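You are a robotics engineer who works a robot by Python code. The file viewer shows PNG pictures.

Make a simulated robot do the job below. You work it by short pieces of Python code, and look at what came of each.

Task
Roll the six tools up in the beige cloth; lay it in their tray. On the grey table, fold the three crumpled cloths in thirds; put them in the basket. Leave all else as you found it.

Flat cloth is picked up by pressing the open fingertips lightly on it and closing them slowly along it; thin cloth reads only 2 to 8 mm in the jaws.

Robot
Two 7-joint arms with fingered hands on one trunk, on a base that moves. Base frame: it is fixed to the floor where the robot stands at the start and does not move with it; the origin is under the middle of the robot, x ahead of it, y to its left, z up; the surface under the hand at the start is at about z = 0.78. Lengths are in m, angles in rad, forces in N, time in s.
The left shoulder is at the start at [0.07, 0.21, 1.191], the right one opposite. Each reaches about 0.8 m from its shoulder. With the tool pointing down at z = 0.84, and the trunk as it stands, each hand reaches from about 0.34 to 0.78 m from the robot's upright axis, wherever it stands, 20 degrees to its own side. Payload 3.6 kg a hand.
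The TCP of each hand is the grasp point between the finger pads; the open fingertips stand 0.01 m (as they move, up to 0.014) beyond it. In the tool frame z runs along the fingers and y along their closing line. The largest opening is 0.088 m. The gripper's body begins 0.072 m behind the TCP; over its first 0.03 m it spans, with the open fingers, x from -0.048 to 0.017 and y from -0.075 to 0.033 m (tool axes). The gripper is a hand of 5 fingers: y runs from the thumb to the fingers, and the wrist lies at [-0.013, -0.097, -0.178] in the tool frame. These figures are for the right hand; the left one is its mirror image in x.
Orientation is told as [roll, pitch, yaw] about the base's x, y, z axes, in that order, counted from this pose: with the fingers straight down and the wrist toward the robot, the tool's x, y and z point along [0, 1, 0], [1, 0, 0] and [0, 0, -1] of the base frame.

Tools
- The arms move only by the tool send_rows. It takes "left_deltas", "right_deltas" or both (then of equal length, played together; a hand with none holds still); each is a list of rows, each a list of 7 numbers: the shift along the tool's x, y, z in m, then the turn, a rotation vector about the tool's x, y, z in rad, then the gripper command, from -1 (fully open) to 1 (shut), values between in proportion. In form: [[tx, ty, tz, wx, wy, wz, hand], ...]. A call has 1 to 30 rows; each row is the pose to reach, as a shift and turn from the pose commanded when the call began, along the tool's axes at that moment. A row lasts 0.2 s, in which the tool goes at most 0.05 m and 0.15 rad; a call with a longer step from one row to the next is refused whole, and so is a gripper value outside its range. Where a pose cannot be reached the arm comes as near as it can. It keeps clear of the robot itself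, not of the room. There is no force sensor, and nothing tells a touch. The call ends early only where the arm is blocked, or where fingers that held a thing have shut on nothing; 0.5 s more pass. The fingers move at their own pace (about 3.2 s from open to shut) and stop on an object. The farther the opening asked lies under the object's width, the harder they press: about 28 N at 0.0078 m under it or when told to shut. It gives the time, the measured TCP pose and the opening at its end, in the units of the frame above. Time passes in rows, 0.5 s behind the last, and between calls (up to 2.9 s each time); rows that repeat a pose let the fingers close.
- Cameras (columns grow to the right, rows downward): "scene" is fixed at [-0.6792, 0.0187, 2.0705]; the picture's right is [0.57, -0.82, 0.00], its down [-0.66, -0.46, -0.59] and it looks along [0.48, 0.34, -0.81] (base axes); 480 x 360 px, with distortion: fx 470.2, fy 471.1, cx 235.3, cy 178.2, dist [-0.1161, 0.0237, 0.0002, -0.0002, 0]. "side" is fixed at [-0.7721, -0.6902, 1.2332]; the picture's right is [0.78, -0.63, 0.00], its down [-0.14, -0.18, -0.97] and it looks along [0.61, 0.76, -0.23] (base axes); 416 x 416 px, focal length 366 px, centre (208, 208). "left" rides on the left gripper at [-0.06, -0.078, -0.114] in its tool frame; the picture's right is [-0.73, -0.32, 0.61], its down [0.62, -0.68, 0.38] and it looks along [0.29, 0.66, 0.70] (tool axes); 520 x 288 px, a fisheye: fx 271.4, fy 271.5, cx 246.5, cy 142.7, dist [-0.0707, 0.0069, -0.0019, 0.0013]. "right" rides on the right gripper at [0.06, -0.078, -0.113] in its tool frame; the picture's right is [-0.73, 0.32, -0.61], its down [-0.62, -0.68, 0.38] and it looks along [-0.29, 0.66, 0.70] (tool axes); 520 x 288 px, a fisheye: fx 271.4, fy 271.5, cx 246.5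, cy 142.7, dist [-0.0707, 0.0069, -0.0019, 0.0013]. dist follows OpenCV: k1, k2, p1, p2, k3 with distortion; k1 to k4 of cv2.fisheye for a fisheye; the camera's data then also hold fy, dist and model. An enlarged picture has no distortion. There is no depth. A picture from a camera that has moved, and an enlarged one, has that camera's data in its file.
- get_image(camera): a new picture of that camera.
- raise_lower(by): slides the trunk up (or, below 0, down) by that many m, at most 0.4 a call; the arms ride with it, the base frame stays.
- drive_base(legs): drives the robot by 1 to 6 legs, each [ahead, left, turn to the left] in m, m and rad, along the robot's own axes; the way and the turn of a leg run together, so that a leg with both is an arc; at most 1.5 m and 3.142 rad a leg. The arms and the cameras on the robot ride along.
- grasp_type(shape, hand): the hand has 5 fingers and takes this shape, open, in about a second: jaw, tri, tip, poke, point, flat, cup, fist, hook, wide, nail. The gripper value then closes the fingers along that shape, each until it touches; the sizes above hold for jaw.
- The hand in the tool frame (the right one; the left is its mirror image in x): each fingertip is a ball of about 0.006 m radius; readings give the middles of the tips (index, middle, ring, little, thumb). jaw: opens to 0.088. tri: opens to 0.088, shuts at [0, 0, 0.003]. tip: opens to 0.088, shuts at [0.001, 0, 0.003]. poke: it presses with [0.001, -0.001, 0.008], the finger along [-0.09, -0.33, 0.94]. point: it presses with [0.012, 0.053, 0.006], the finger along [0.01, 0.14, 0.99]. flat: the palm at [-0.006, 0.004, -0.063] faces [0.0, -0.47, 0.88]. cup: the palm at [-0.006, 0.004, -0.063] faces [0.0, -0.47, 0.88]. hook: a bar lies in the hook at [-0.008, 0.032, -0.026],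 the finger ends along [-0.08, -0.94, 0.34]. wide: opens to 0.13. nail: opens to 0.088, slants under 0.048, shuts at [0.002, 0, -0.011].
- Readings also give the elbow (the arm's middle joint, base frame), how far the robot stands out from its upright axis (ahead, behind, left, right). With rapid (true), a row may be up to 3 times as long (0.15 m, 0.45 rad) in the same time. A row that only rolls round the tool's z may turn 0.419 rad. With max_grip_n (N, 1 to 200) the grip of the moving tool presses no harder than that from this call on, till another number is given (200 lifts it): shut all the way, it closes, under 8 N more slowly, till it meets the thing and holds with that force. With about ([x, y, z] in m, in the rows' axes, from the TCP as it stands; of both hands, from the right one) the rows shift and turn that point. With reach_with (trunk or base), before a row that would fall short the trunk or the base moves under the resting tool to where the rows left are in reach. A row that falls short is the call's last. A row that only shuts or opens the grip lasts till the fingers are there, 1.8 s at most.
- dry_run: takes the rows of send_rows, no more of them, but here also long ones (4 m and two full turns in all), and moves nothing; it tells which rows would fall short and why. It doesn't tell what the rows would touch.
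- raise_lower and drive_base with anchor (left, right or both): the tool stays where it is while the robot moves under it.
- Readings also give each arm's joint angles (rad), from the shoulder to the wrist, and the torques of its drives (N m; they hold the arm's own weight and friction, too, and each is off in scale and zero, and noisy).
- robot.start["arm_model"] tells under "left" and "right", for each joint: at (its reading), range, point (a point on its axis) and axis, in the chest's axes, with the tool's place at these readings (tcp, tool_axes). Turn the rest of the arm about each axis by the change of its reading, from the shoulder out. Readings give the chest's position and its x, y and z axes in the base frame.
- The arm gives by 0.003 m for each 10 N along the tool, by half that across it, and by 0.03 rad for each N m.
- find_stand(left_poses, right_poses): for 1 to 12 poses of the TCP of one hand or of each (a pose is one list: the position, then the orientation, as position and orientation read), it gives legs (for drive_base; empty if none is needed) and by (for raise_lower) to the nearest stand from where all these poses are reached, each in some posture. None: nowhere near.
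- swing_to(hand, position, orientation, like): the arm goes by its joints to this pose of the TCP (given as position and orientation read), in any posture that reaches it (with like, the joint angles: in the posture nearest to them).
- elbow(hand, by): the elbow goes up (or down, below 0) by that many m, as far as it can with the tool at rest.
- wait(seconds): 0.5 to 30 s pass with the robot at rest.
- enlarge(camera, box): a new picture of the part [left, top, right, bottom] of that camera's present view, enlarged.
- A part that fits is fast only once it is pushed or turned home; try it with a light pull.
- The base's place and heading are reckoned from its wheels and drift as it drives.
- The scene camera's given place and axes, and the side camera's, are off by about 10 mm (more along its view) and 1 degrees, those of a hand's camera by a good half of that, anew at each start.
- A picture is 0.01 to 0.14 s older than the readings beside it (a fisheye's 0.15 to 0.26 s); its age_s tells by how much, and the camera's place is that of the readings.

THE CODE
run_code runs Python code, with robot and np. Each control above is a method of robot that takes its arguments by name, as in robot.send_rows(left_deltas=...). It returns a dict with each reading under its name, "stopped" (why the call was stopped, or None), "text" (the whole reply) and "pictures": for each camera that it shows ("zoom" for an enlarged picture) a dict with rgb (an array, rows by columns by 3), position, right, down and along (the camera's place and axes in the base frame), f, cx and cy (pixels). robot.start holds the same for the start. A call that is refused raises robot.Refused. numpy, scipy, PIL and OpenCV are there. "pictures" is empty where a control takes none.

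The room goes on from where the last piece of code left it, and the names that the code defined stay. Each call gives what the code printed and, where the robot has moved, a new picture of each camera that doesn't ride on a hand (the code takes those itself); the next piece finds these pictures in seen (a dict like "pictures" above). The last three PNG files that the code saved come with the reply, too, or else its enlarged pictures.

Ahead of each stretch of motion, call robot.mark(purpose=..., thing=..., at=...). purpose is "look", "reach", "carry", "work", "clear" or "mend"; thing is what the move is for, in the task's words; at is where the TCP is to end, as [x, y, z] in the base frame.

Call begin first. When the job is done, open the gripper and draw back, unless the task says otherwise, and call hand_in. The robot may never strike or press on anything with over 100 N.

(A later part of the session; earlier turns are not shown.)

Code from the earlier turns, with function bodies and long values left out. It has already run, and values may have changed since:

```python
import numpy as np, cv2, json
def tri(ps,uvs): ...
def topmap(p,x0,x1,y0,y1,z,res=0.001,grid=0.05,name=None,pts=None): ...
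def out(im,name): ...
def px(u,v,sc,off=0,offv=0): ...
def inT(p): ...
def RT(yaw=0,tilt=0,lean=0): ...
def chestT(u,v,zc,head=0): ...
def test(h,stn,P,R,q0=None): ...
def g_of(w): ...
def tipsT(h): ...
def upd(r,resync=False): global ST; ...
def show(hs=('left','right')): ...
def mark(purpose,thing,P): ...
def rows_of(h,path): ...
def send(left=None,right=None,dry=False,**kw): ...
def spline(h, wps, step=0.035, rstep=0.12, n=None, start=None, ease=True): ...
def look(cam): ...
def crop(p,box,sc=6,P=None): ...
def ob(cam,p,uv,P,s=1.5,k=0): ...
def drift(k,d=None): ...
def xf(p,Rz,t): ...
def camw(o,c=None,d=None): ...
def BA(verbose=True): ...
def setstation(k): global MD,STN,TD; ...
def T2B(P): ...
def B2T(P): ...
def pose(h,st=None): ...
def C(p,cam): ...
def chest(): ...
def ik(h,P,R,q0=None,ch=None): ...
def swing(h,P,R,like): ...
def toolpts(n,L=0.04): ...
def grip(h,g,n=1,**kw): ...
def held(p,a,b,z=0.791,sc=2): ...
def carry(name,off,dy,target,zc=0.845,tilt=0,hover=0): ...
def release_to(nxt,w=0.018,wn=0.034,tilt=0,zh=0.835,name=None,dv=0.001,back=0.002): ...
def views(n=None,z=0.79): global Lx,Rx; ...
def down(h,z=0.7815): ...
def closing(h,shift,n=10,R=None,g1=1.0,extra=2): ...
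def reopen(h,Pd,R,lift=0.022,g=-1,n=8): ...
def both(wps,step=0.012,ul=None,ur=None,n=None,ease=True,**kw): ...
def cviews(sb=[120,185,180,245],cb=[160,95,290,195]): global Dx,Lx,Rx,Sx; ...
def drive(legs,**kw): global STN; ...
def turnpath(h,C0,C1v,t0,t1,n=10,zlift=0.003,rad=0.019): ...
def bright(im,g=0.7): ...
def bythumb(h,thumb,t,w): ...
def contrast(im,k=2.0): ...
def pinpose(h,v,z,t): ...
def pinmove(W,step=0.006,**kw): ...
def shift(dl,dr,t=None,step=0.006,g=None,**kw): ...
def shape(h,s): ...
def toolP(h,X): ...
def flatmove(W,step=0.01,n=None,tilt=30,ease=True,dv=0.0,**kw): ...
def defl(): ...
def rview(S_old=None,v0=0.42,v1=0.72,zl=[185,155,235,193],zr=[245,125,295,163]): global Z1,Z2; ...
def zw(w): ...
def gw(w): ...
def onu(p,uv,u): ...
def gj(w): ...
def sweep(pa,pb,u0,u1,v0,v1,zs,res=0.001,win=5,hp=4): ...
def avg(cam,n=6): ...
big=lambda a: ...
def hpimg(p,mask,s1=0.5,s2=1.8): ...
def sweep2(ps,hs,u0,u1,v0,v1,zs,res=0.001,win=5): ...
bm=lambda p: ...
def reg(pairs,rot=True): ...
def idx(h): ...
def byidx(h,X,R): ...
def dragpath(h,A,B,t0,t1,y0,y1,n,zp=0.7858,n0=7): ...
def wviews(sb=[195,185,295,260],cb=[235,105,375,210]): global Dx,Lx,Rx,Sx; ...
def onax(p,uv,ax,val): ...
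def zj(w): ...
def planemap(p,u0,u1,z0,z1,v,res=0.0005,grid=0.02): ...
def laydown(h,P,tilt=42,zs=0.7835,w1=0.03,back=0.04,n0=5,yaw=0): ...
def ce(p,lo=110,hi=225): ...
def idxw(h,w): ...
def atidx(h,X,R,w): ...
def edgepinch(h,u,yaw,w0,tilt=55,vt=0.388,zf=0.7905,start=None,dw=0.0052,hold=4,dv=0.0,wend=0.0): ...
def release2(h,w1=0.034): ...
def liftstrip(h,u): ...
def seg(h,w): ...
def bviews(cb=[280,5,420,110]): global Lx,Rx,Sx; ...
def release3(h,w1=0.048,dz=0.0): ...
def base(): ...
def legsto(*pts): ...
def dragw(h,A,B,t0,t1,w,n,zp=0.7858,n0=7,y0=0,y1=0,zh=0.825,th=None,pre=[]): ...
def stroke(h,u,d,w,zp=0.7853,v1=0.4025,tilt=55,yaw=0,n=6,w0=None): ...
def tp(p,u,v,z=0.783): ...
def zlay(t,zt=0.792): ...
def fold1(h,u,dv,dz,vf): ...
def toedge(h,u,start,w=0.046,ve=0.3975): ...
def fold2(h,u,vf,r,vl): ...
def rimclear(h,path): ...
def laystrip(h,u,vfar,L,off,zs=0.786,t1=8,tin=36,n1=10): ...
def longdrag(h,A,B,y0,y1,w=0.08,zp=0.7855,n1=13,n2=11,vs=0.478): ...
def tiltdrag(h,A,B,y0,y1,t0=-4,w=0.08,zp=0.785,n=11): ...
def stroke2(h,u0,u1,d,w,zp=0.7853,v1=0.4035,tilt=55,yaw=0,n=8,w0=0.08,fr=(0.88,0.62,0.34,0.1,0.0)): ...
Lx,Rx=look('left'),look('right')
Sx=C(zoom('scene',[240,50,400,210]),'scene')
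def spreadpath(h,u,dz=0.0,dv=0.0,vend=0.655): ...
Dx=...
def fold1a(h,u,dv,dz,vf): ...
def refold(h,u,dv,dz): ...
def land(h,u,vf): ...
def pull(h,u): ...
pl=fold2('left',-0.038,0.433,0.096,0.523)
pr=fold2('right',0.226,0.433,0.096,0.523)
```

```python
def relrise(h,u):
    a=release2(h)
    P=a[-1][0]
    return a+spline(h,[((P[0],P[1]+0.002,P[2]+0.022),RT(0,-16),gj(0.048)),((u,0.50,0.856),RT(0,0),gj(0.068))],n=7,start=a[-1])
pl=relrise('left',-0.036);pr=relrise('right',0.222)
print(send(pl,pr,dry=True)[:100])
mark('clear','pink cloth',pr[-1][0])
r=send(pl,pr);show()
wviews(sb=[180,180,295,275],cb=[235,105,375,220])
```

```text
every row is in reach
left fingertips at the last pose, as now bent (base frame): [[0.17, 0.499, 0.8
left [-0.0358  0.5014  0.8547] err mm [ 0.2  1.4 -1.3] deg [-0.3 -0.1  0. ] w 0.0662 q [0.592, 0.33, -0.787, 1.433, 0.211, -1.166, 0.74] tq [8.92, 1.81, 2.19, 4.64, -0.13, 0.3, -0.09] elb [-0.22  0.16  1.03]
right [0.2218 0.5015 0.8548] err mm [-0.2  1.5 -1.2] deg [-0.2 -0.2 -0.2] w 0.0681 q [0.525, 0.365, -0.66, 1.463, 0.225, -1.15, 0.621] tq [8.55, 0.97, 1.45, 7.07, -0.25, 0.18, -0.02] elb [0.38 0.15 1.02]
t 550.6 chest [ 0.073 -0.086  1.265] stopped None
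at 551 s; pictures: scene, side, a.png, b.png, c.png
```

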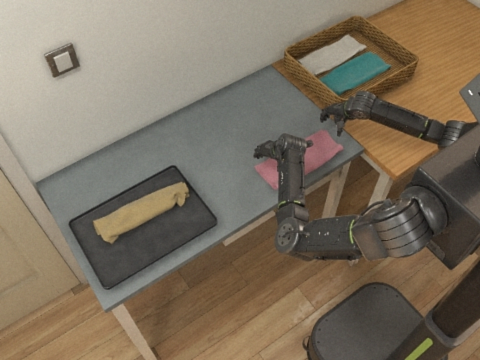

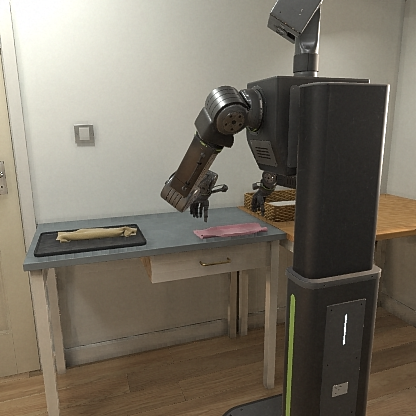

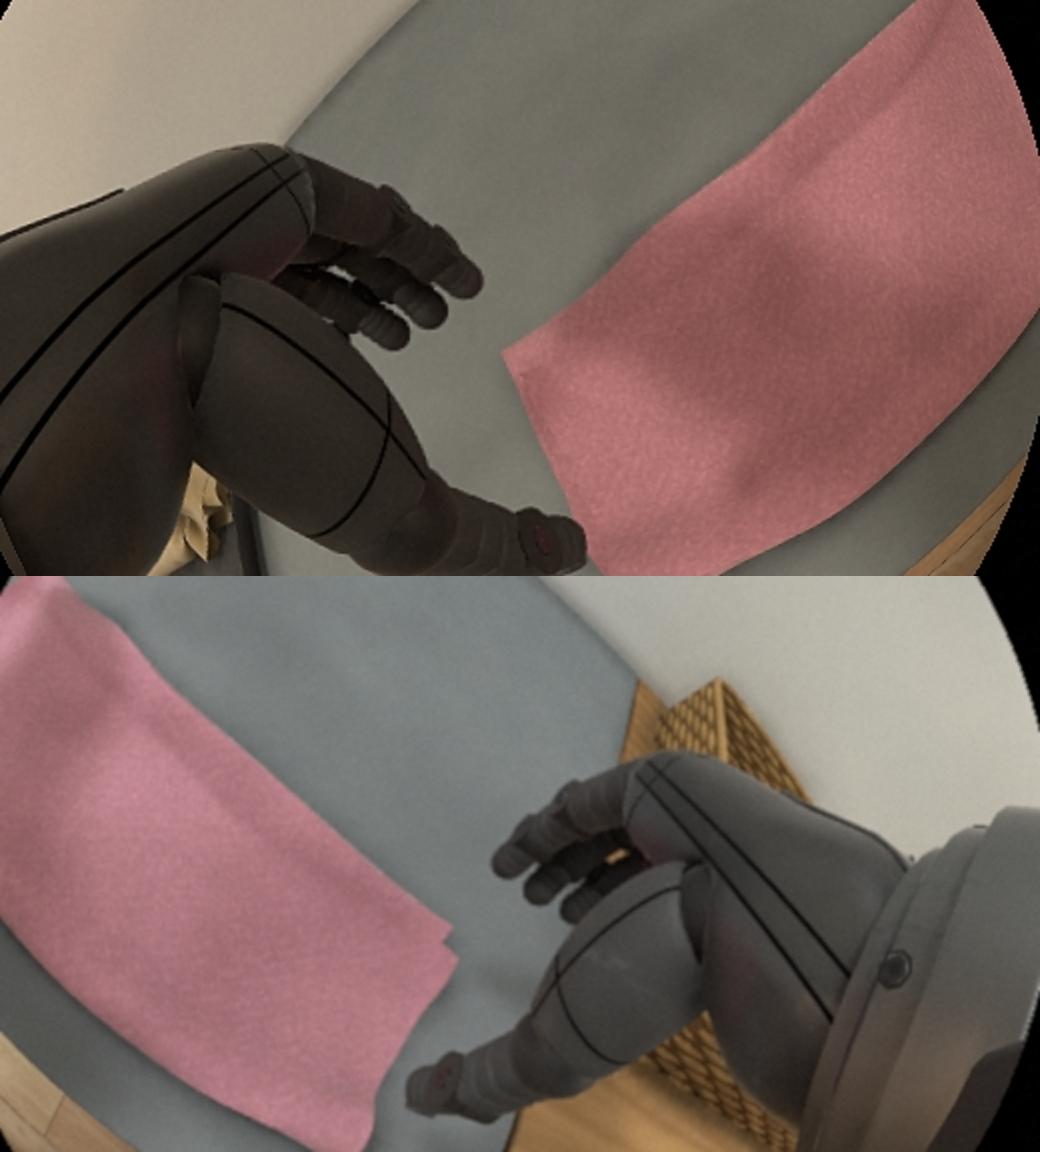

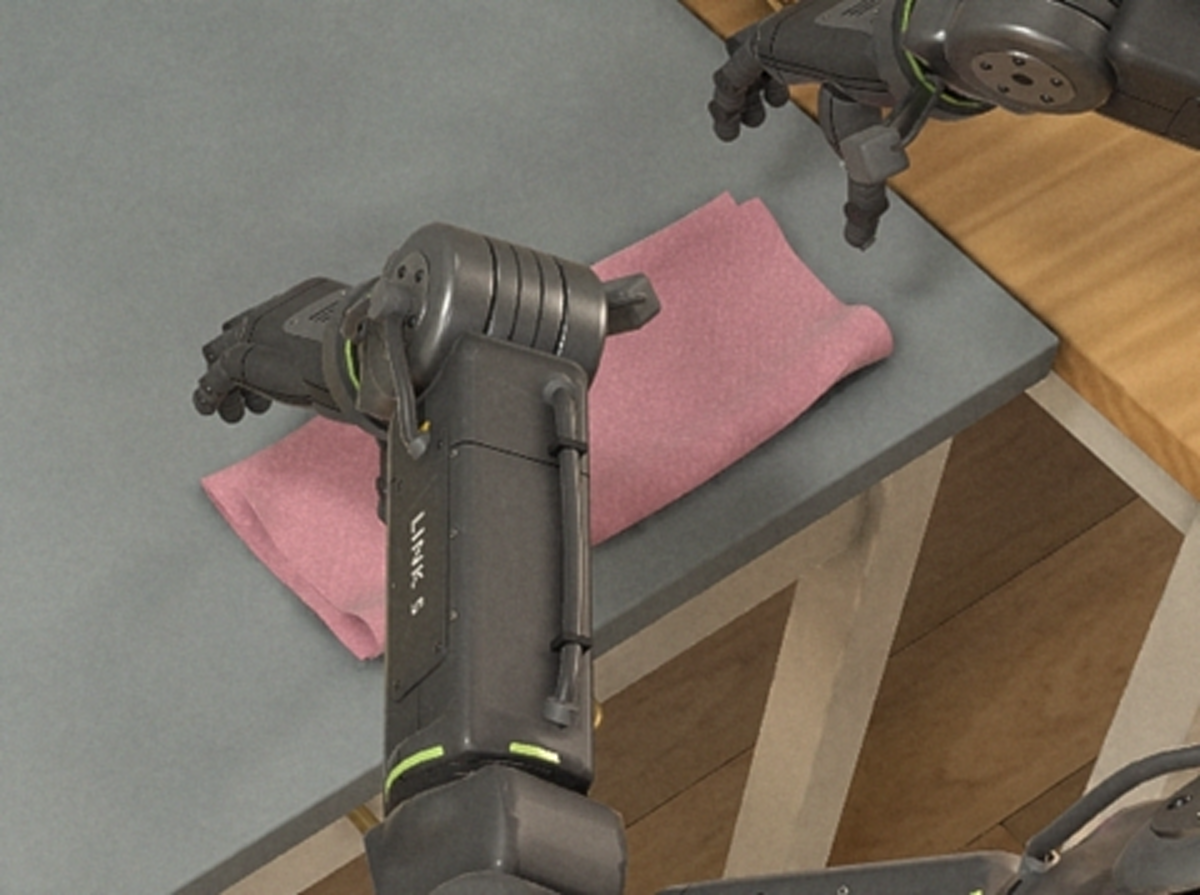

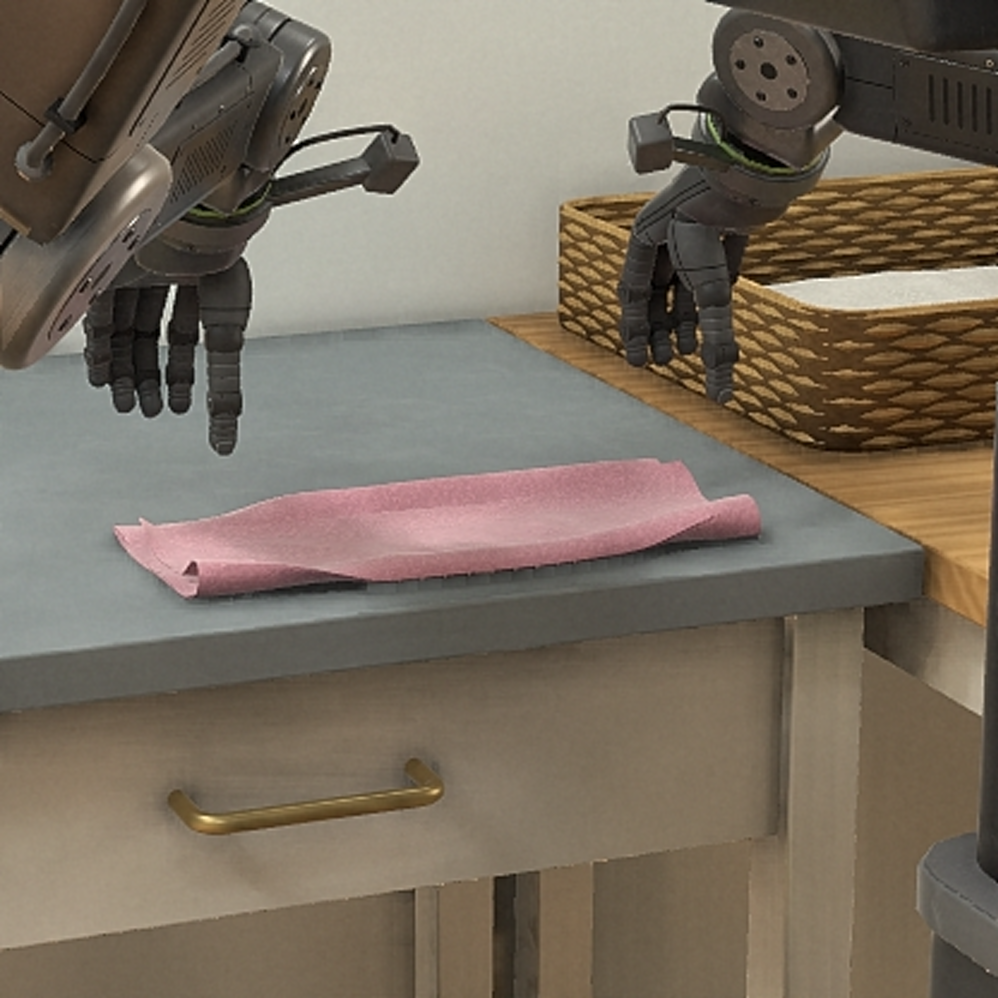

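```python
al,bl=dragw('left',(-0.028,0.475),(-0.028,0.4035),12,55,0.080,11,zp=0.786,n0=8,th=5)
ar,br=dragw('right',(0.213,0.476),(0.213,0.4035),12,55,0.080,11,zp=0.786,n0=8,th=5)
for P,R,g in bl: print(np.round(P+R@np.array([0,-0.046,0.001]),3),end=' ')
print(send(al+bl,ar+br,dry=True)[:100])
```

```text
[-0.033  0.382  0.766] [-0.033  0.378  0.76 ] [-0.033  0.372  0.753] [-0.033  0.368  0.747] [-0.033  0.363  0.74 ] [-0.033  0.36   0.734] [-0.033  0.356  0.728] [-0.033  0.354  0.722] [-0.033  0.351  0.717] [-0.033  0.35   0.714] [-0.033  0.349  0.712] every row is in reach
left fingertips at the last pose, as now bent (base frame): [[0.135, 0.405, 0.
at 551 s; pictures: scene, side
```

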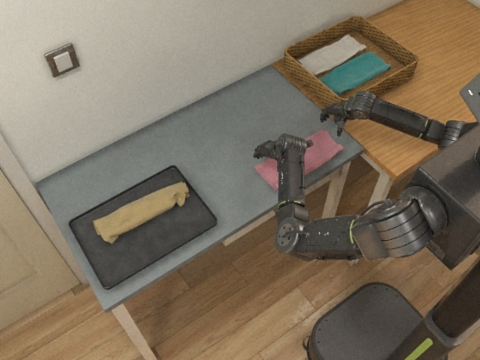

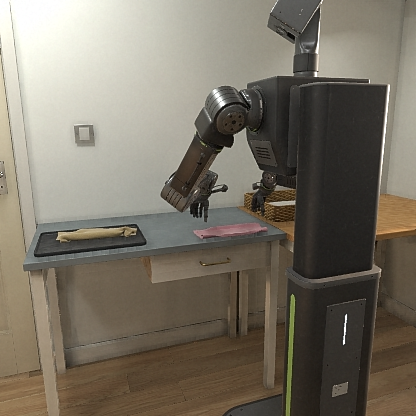

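```python
mark('reach','pink cloth',ar[-1][0])
r=send(al,ar)
mark('work','pink cloth',br[-1][0])
r=send(bl,br);show()
wviews(sb=[180,180,295,275],cb=[235,105,375,220])
```

```text
left [-0.0324  0.3752  0.7515] err mm [0.6 0.5 1.5] deg [ 0.2 -0.1 -0.1] w 0.0788 q [0.066, 0.288, -0.963, 1.134, -1.834, -1.005, 2.365] tq [1.34, 1.6, -0.6, 2.03, 0.26, 0.54, -0.12] elb [-0.2   0.02  0.97]
right [0.2168 0.3746 0.7505] err mm [-1.2 -0.   0.5] deg [ 0.2 -0.1  0.2] w 0.0792 q [-0.033, 0.298, -0.747, 1.166, -2.039, -0.883, 2.473] tq [1.2, 0.0, -1.87, 4.03, -0.07, 0.22, -0.05] elb [ 0.36 -0.01  0.96]
t 555.7 chest [ 0.073 -0.09   1.265] stopped None
at 556 s; pictures: scene, side, a.png, b.png, c.png
```

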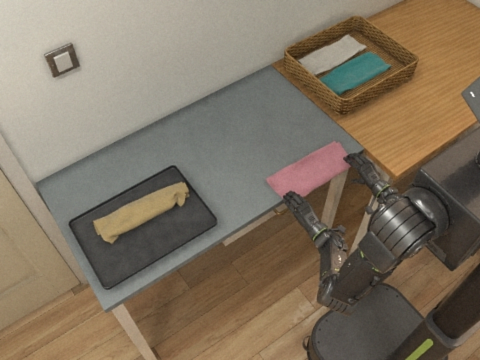

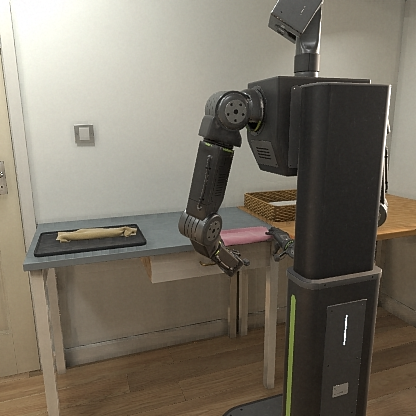

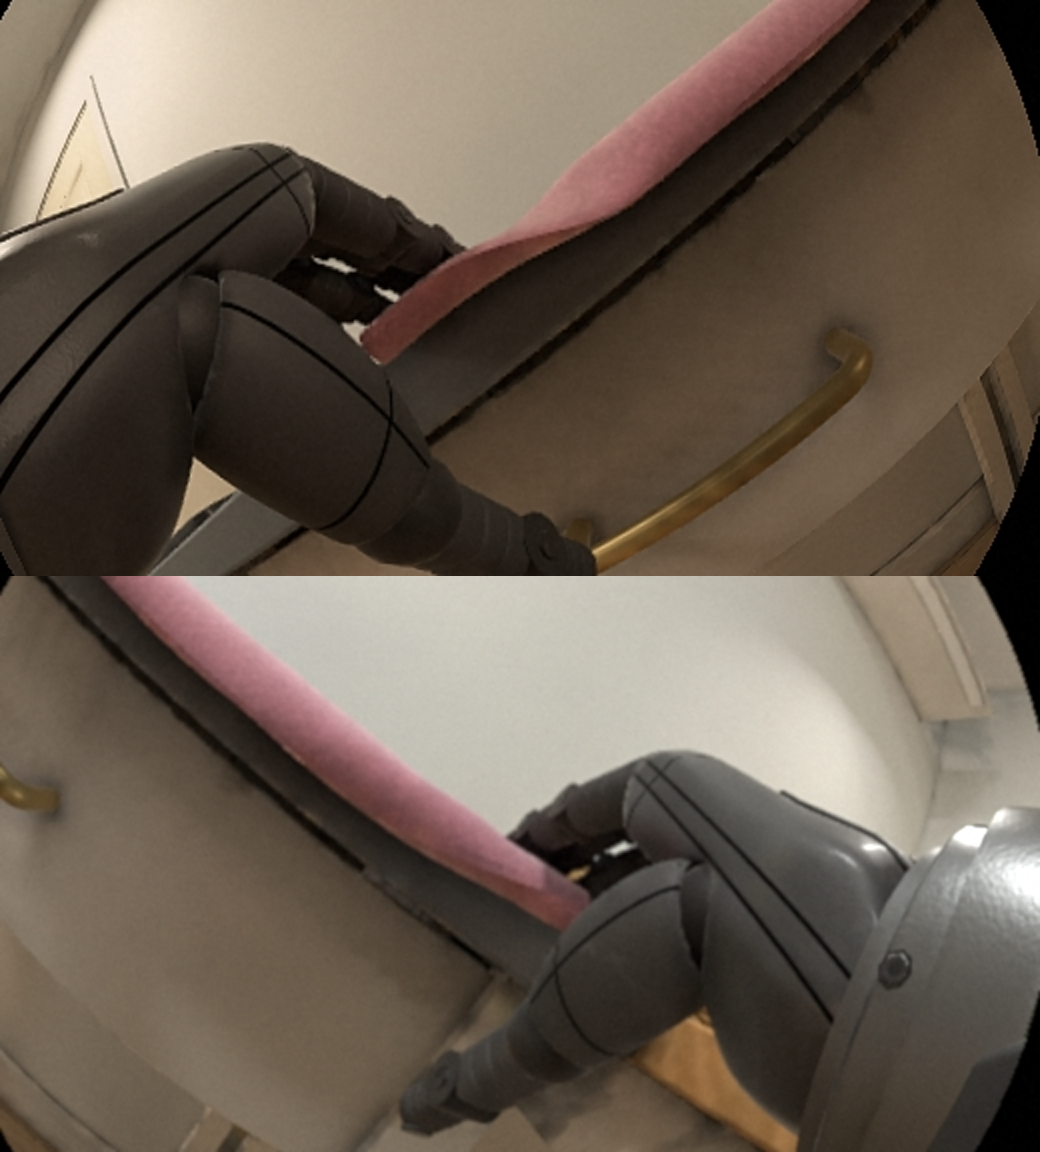

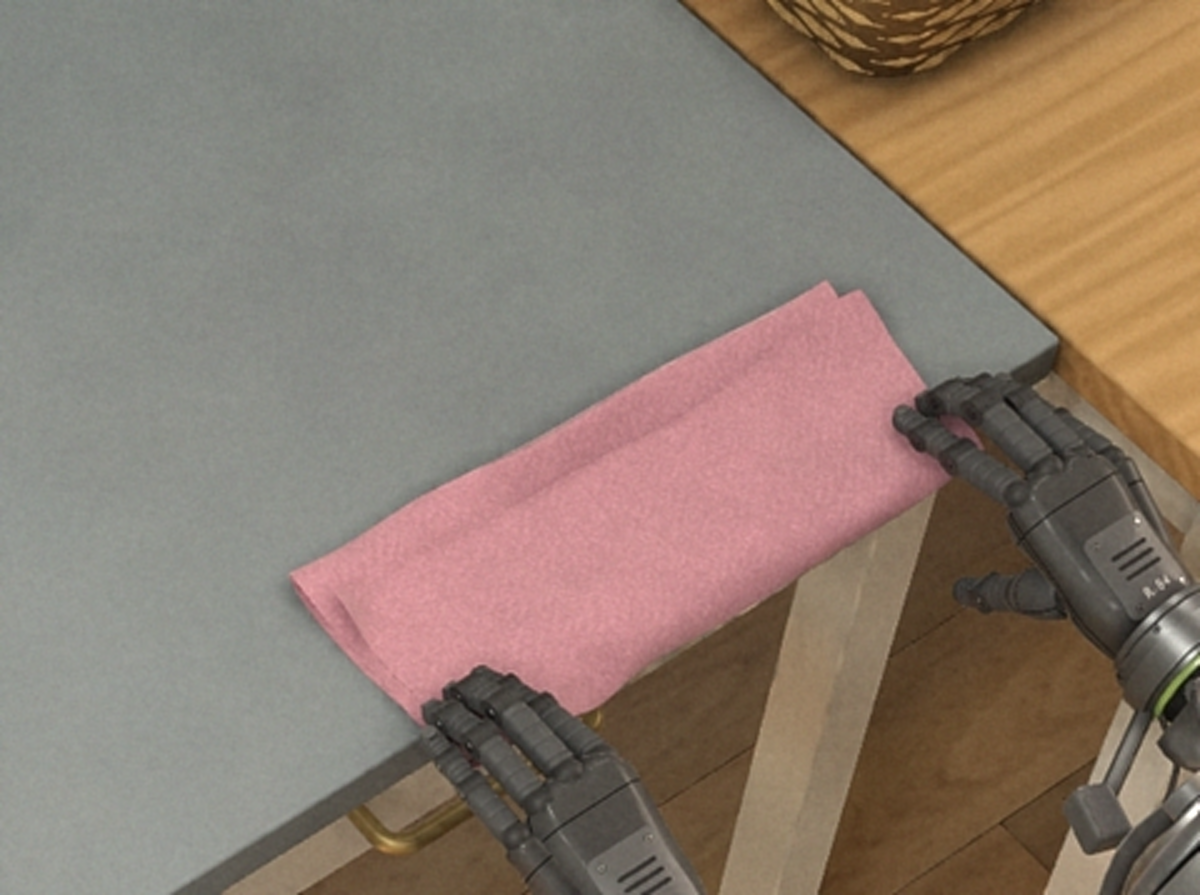

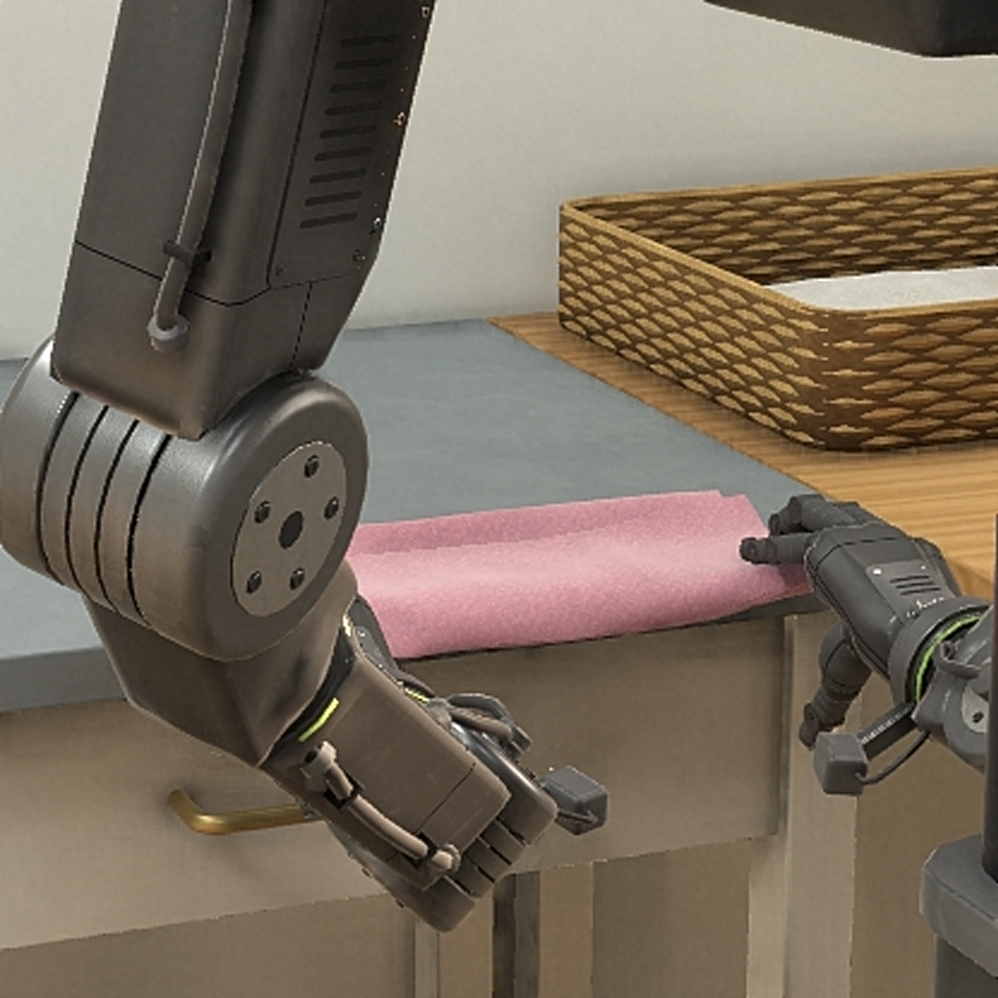

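```python
pl=edgepinch('left',-0.033,0,0.080,vt=0.3885,zf=0.794,dv=0.001,hold=3);pr=edgepinch('right',0.219,0,0.080,vt=0.3885,zf=0.794,dv=0.001,hold=3)
mark('reach','pink cloth',pr[-1][0])
r=send(pl,pr,max_grip_n=12);show()
wviews(sb=[180,180,295,275],cb=[235,105,375,220])
```

```text
left [-0.0334  0.3882  0.7862] err mm [-0.4  0.9 -1. ] deg [-0.2 -0.2 -0.1] w 0.0041 q [0.044, 0.34, -0.911, 1.323, -1.749, -0.927, 2.218] tq [3.53, 1.34, 0.75, 4.15, -0.3, -0.24, -0.09] elb [-0.22  0.01  0.97]
right [0.2184 0.3882 0.788 ] err mm [-0.6  0.9  0.8] deg [ 0.2 -0.1  0.1] w 0.0 q [-0.072, 0.339, -0.686, 1.36, -1.946, -0.782, 2.328] tq [0.71, 1.63, -0.98, 4.38, 0.1, 0.01, -0.12] elb [ 0.37 -0.02  0.97]
t 560.6 chest [ 0.073 -0.089  1.265] stopped None
at 561 s; pictures: scene, side, a.png, b.png, c.png
```

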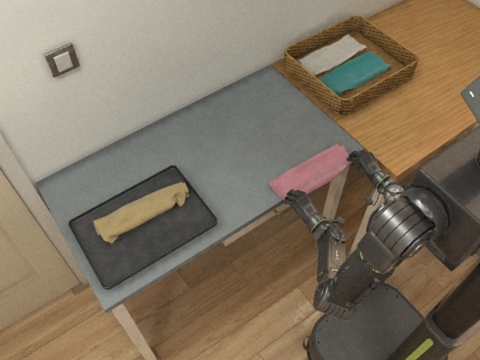

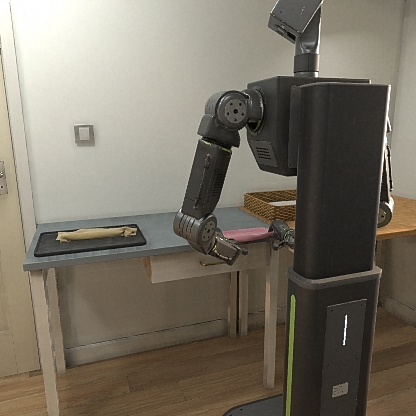

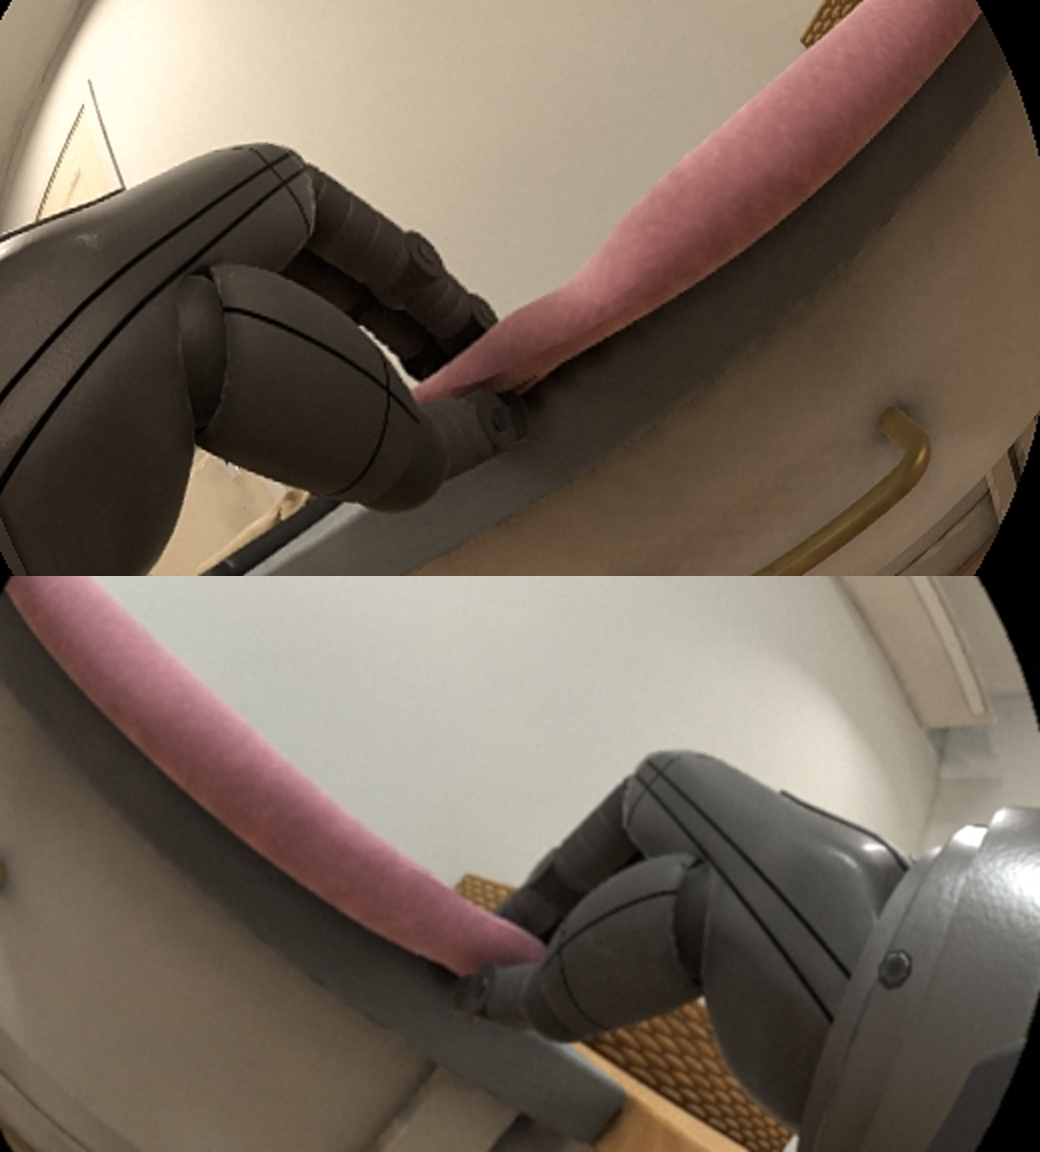

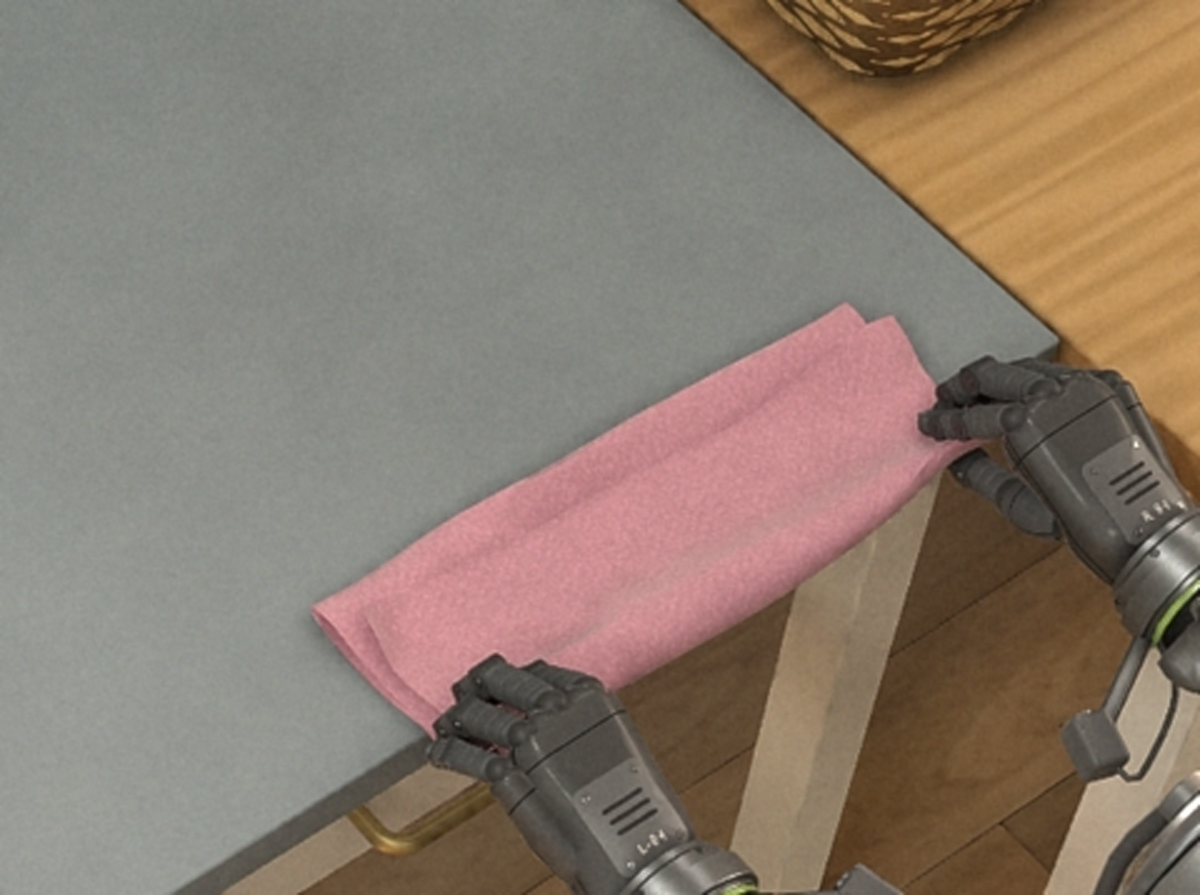

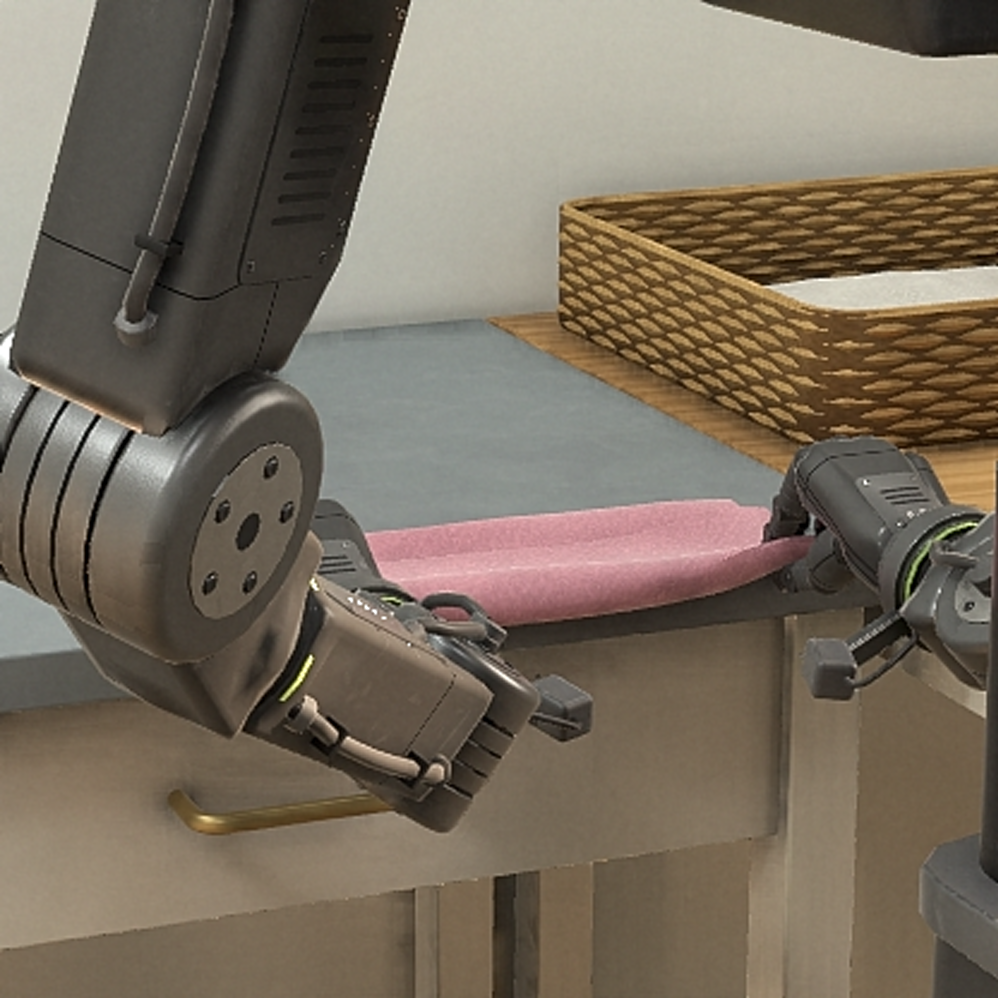

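```python
for xy in [(313,610),(580,447),(847,303),(893,317)]: print(onax(Sx,px(*xy,2.5),2,0.788))
pl=liftstrip('left',-0.033);pr=liftstrip('right',0.220)
mark('carry','pink cloth',(0.672,0.68,0.81))
r=send(pl,pr);show()
wviews(sb=[180,165,295,260],cb=[235,85,375,200])
```

```text
[-0.0625  0.4724  0.788 ]
[0.086  0.4742 0.788 ]
[0.2364 0.4677 0.788 ]
[0.2477 0.4496 0.788 ]
left [-0.0333  0.4762  0.9736] err mm [-0.3  1.2 -1.4] deg [-0.   0.  -0.1] w 0.0044 q [0.229, 0.41, -0.7, 1.92, -0.698, -0.869, 1.129] tq [6.29, 2.6, 1.82, 5.26, -0.41, 0.31, -0.06] elb [-0.24  0.07  0.99]
right [0.2195 0.4757 0.9738] err mm [-0.5  0.7 -1.2] deg [-0.1 -0.3  0. ] w 0.0 q [0.11, 0.391, -0.497, 1.953, -0.607, -0.728, 0.972] tq [5.8, 1.32, 0.64, 7.65, -0.48, 0.27, -0.03] elb [0.39 0.04 0.98]
t 563.6 chest [ 0.073 -0.088  1.265] stopped None
at 564 s; pictures: scene, side, a.png, b.png, c.png
```

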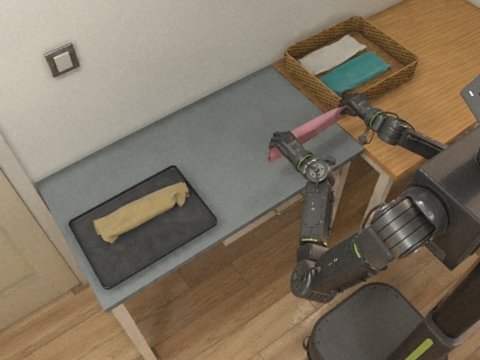

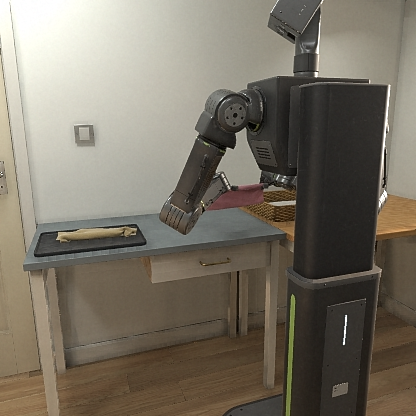

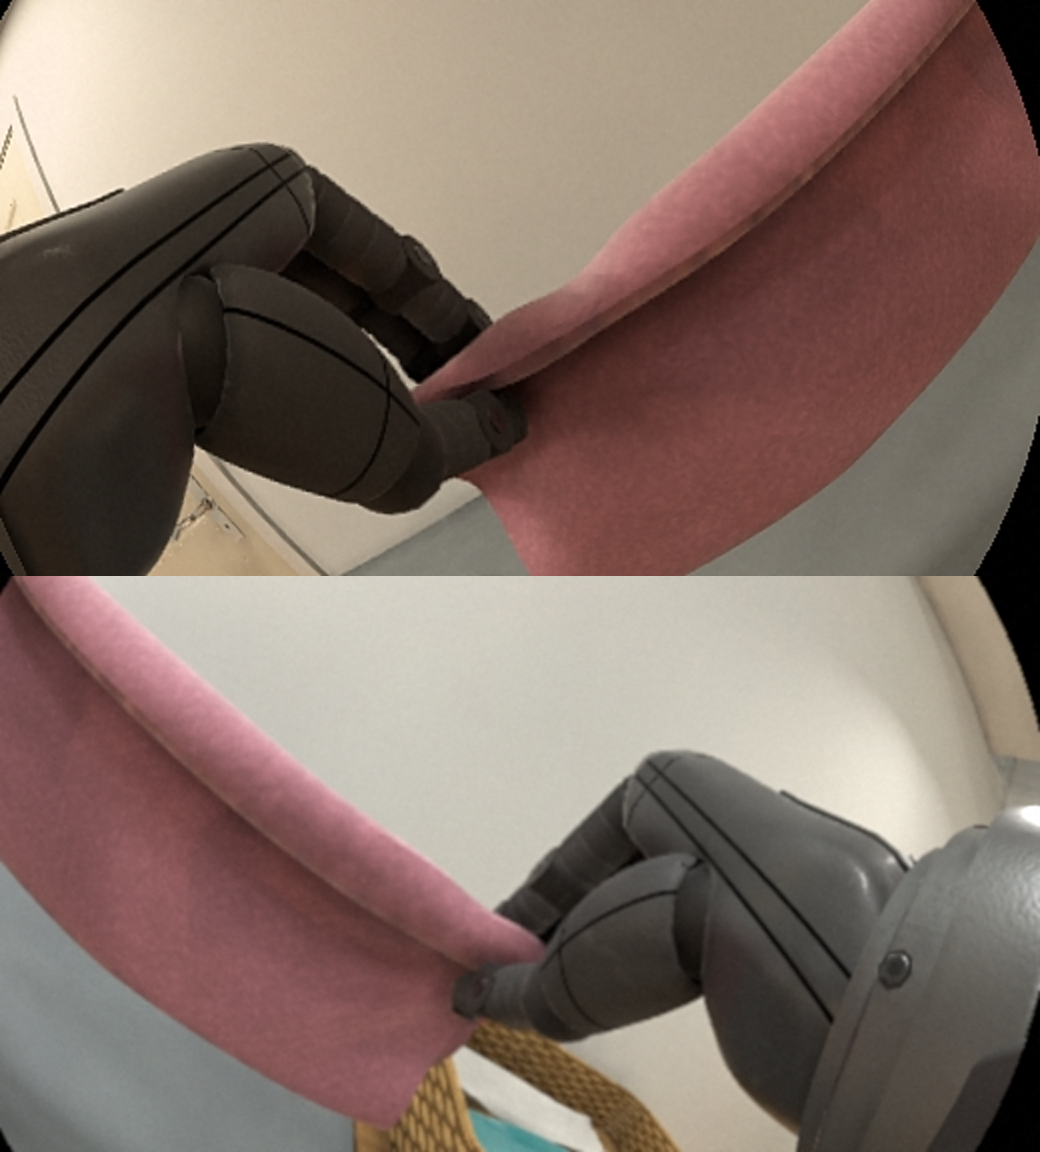

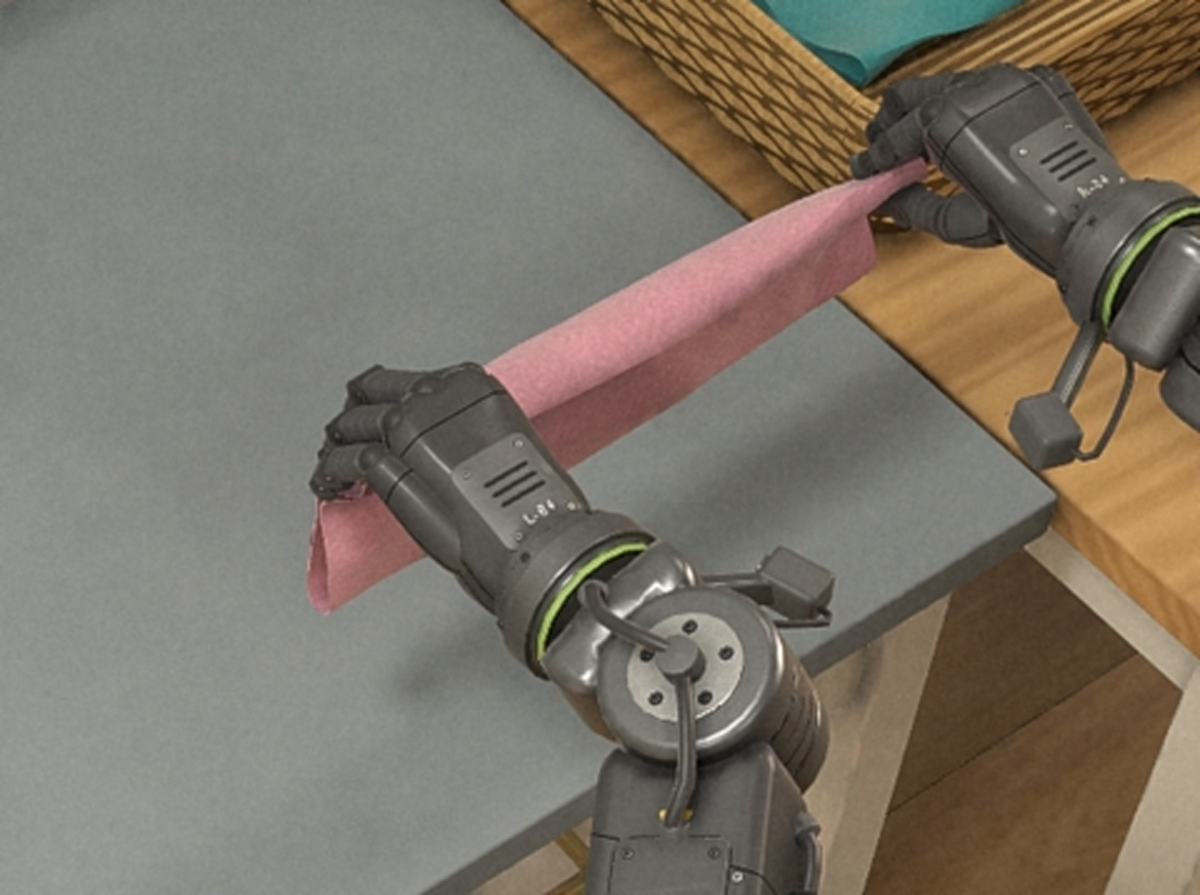

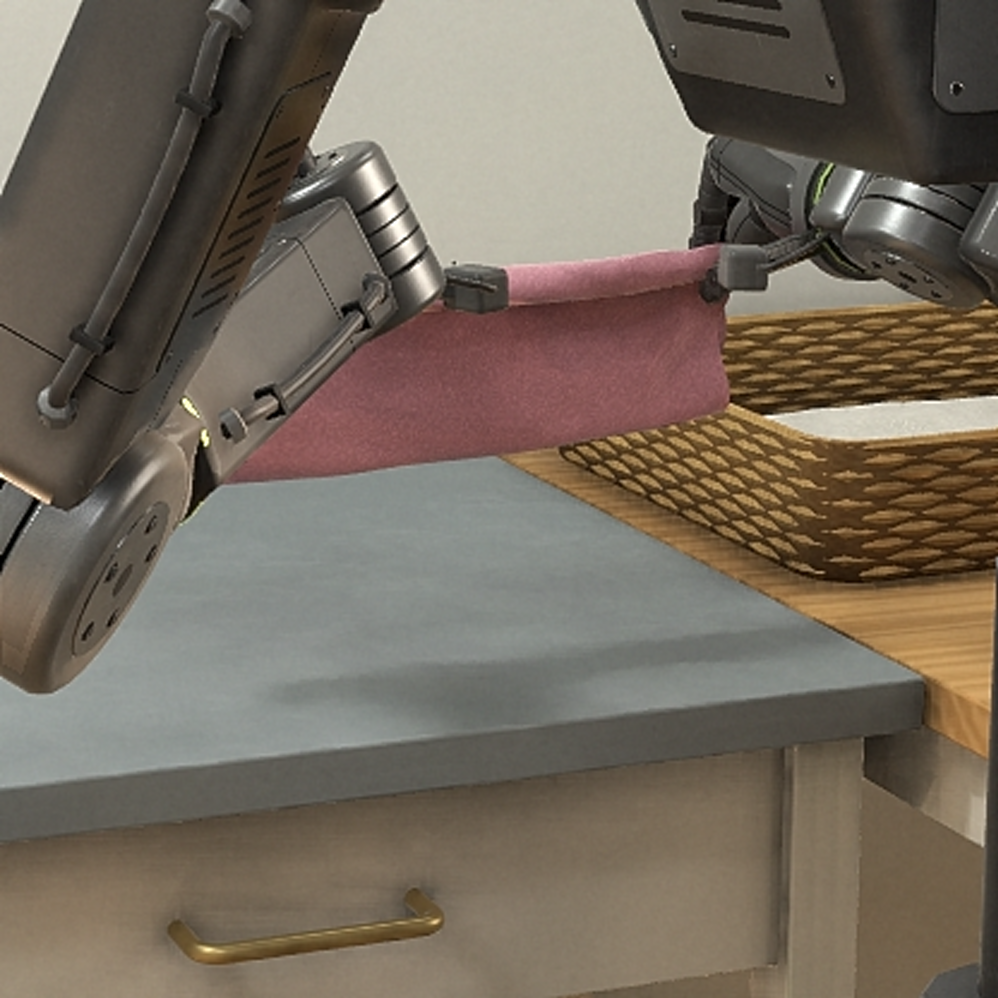

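```python
print(tri([Sx,Dx],[px(875,265,2.5),px(729,405,2.4)]))
print(base());lg=legsto((0.531,0.02));print(lg)
```

```text
(array([0.23765346, 0.47903297, 0.90557938]), [0.0008, 0.0008])
(np.float64(0.07267819630009247), np.float64(-0.08889016815722973), np.float64(0.0007830475303691605))
[[np.float64(0.1087107159376299), np.float64(-0.45836440165917586), np.float64(-0.0007830475303691605)]]
at 564 s; pictures: none, as the robot has not moved
```

```python
mark('carry','pink cloth',(0.672,0.68,0.81))
r=drive(lg);show();print(base())
bviews(cb=[290,20,450,140])
print(tipsT('left'));print(tipsT('right'))
```

```text
left [0.4299 0.584  0.9742] err mm [0. 0. 0.] deg [-0. -0. -0.] w 0.0044 q [0.229, 0.41, -0.7, 1.922, -0.698, -0.869, 1.129] tq [6.54, 1.35, 1.58, 4.81, -0.37, 0.36, -0.1] elb [0.22 0.18 0.99]
right [0.6828 0.5812 0.9744] err mm [0. 0. 0.] deg [0. 0. 0.] w 0.0 q [0.112, 0.391, -0.497, 1.953, -0.606, -0.726, 0.974] tq [5.71, 1.53, 1.07, 7.1, -0.41, 0.24, -0.05] elb [0.85 0.14 0.98]
t 566.7 chest [0.53  0.019 1.265] stopped None
(np.float64(0.5342517466522667), np.float64(0.019650826933514234), np.float64(-0.010216952469630548))
[[0.43459435 0.59049178 0.97591397]
 [0.42089108 0.59029752 0.97596477]
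 [0.4073302  0.5850119  0.97487633]
 [0.39354692 0.57886623 0.98255434]
 [0.42999067 0.58079727 0.96924519]]
[[0.68182947 0.5870519  0.97389332]
 [0.69181326 0.58539907 0.97407231]
 [0.70596804 0.58052256 0.97363421]
 [0.71786963 0.57320455 0.98146485]
 [0.68356226 0.57712344 0.96556967]]
at 567 s; pictures: scene, side, a.png, b.png
```

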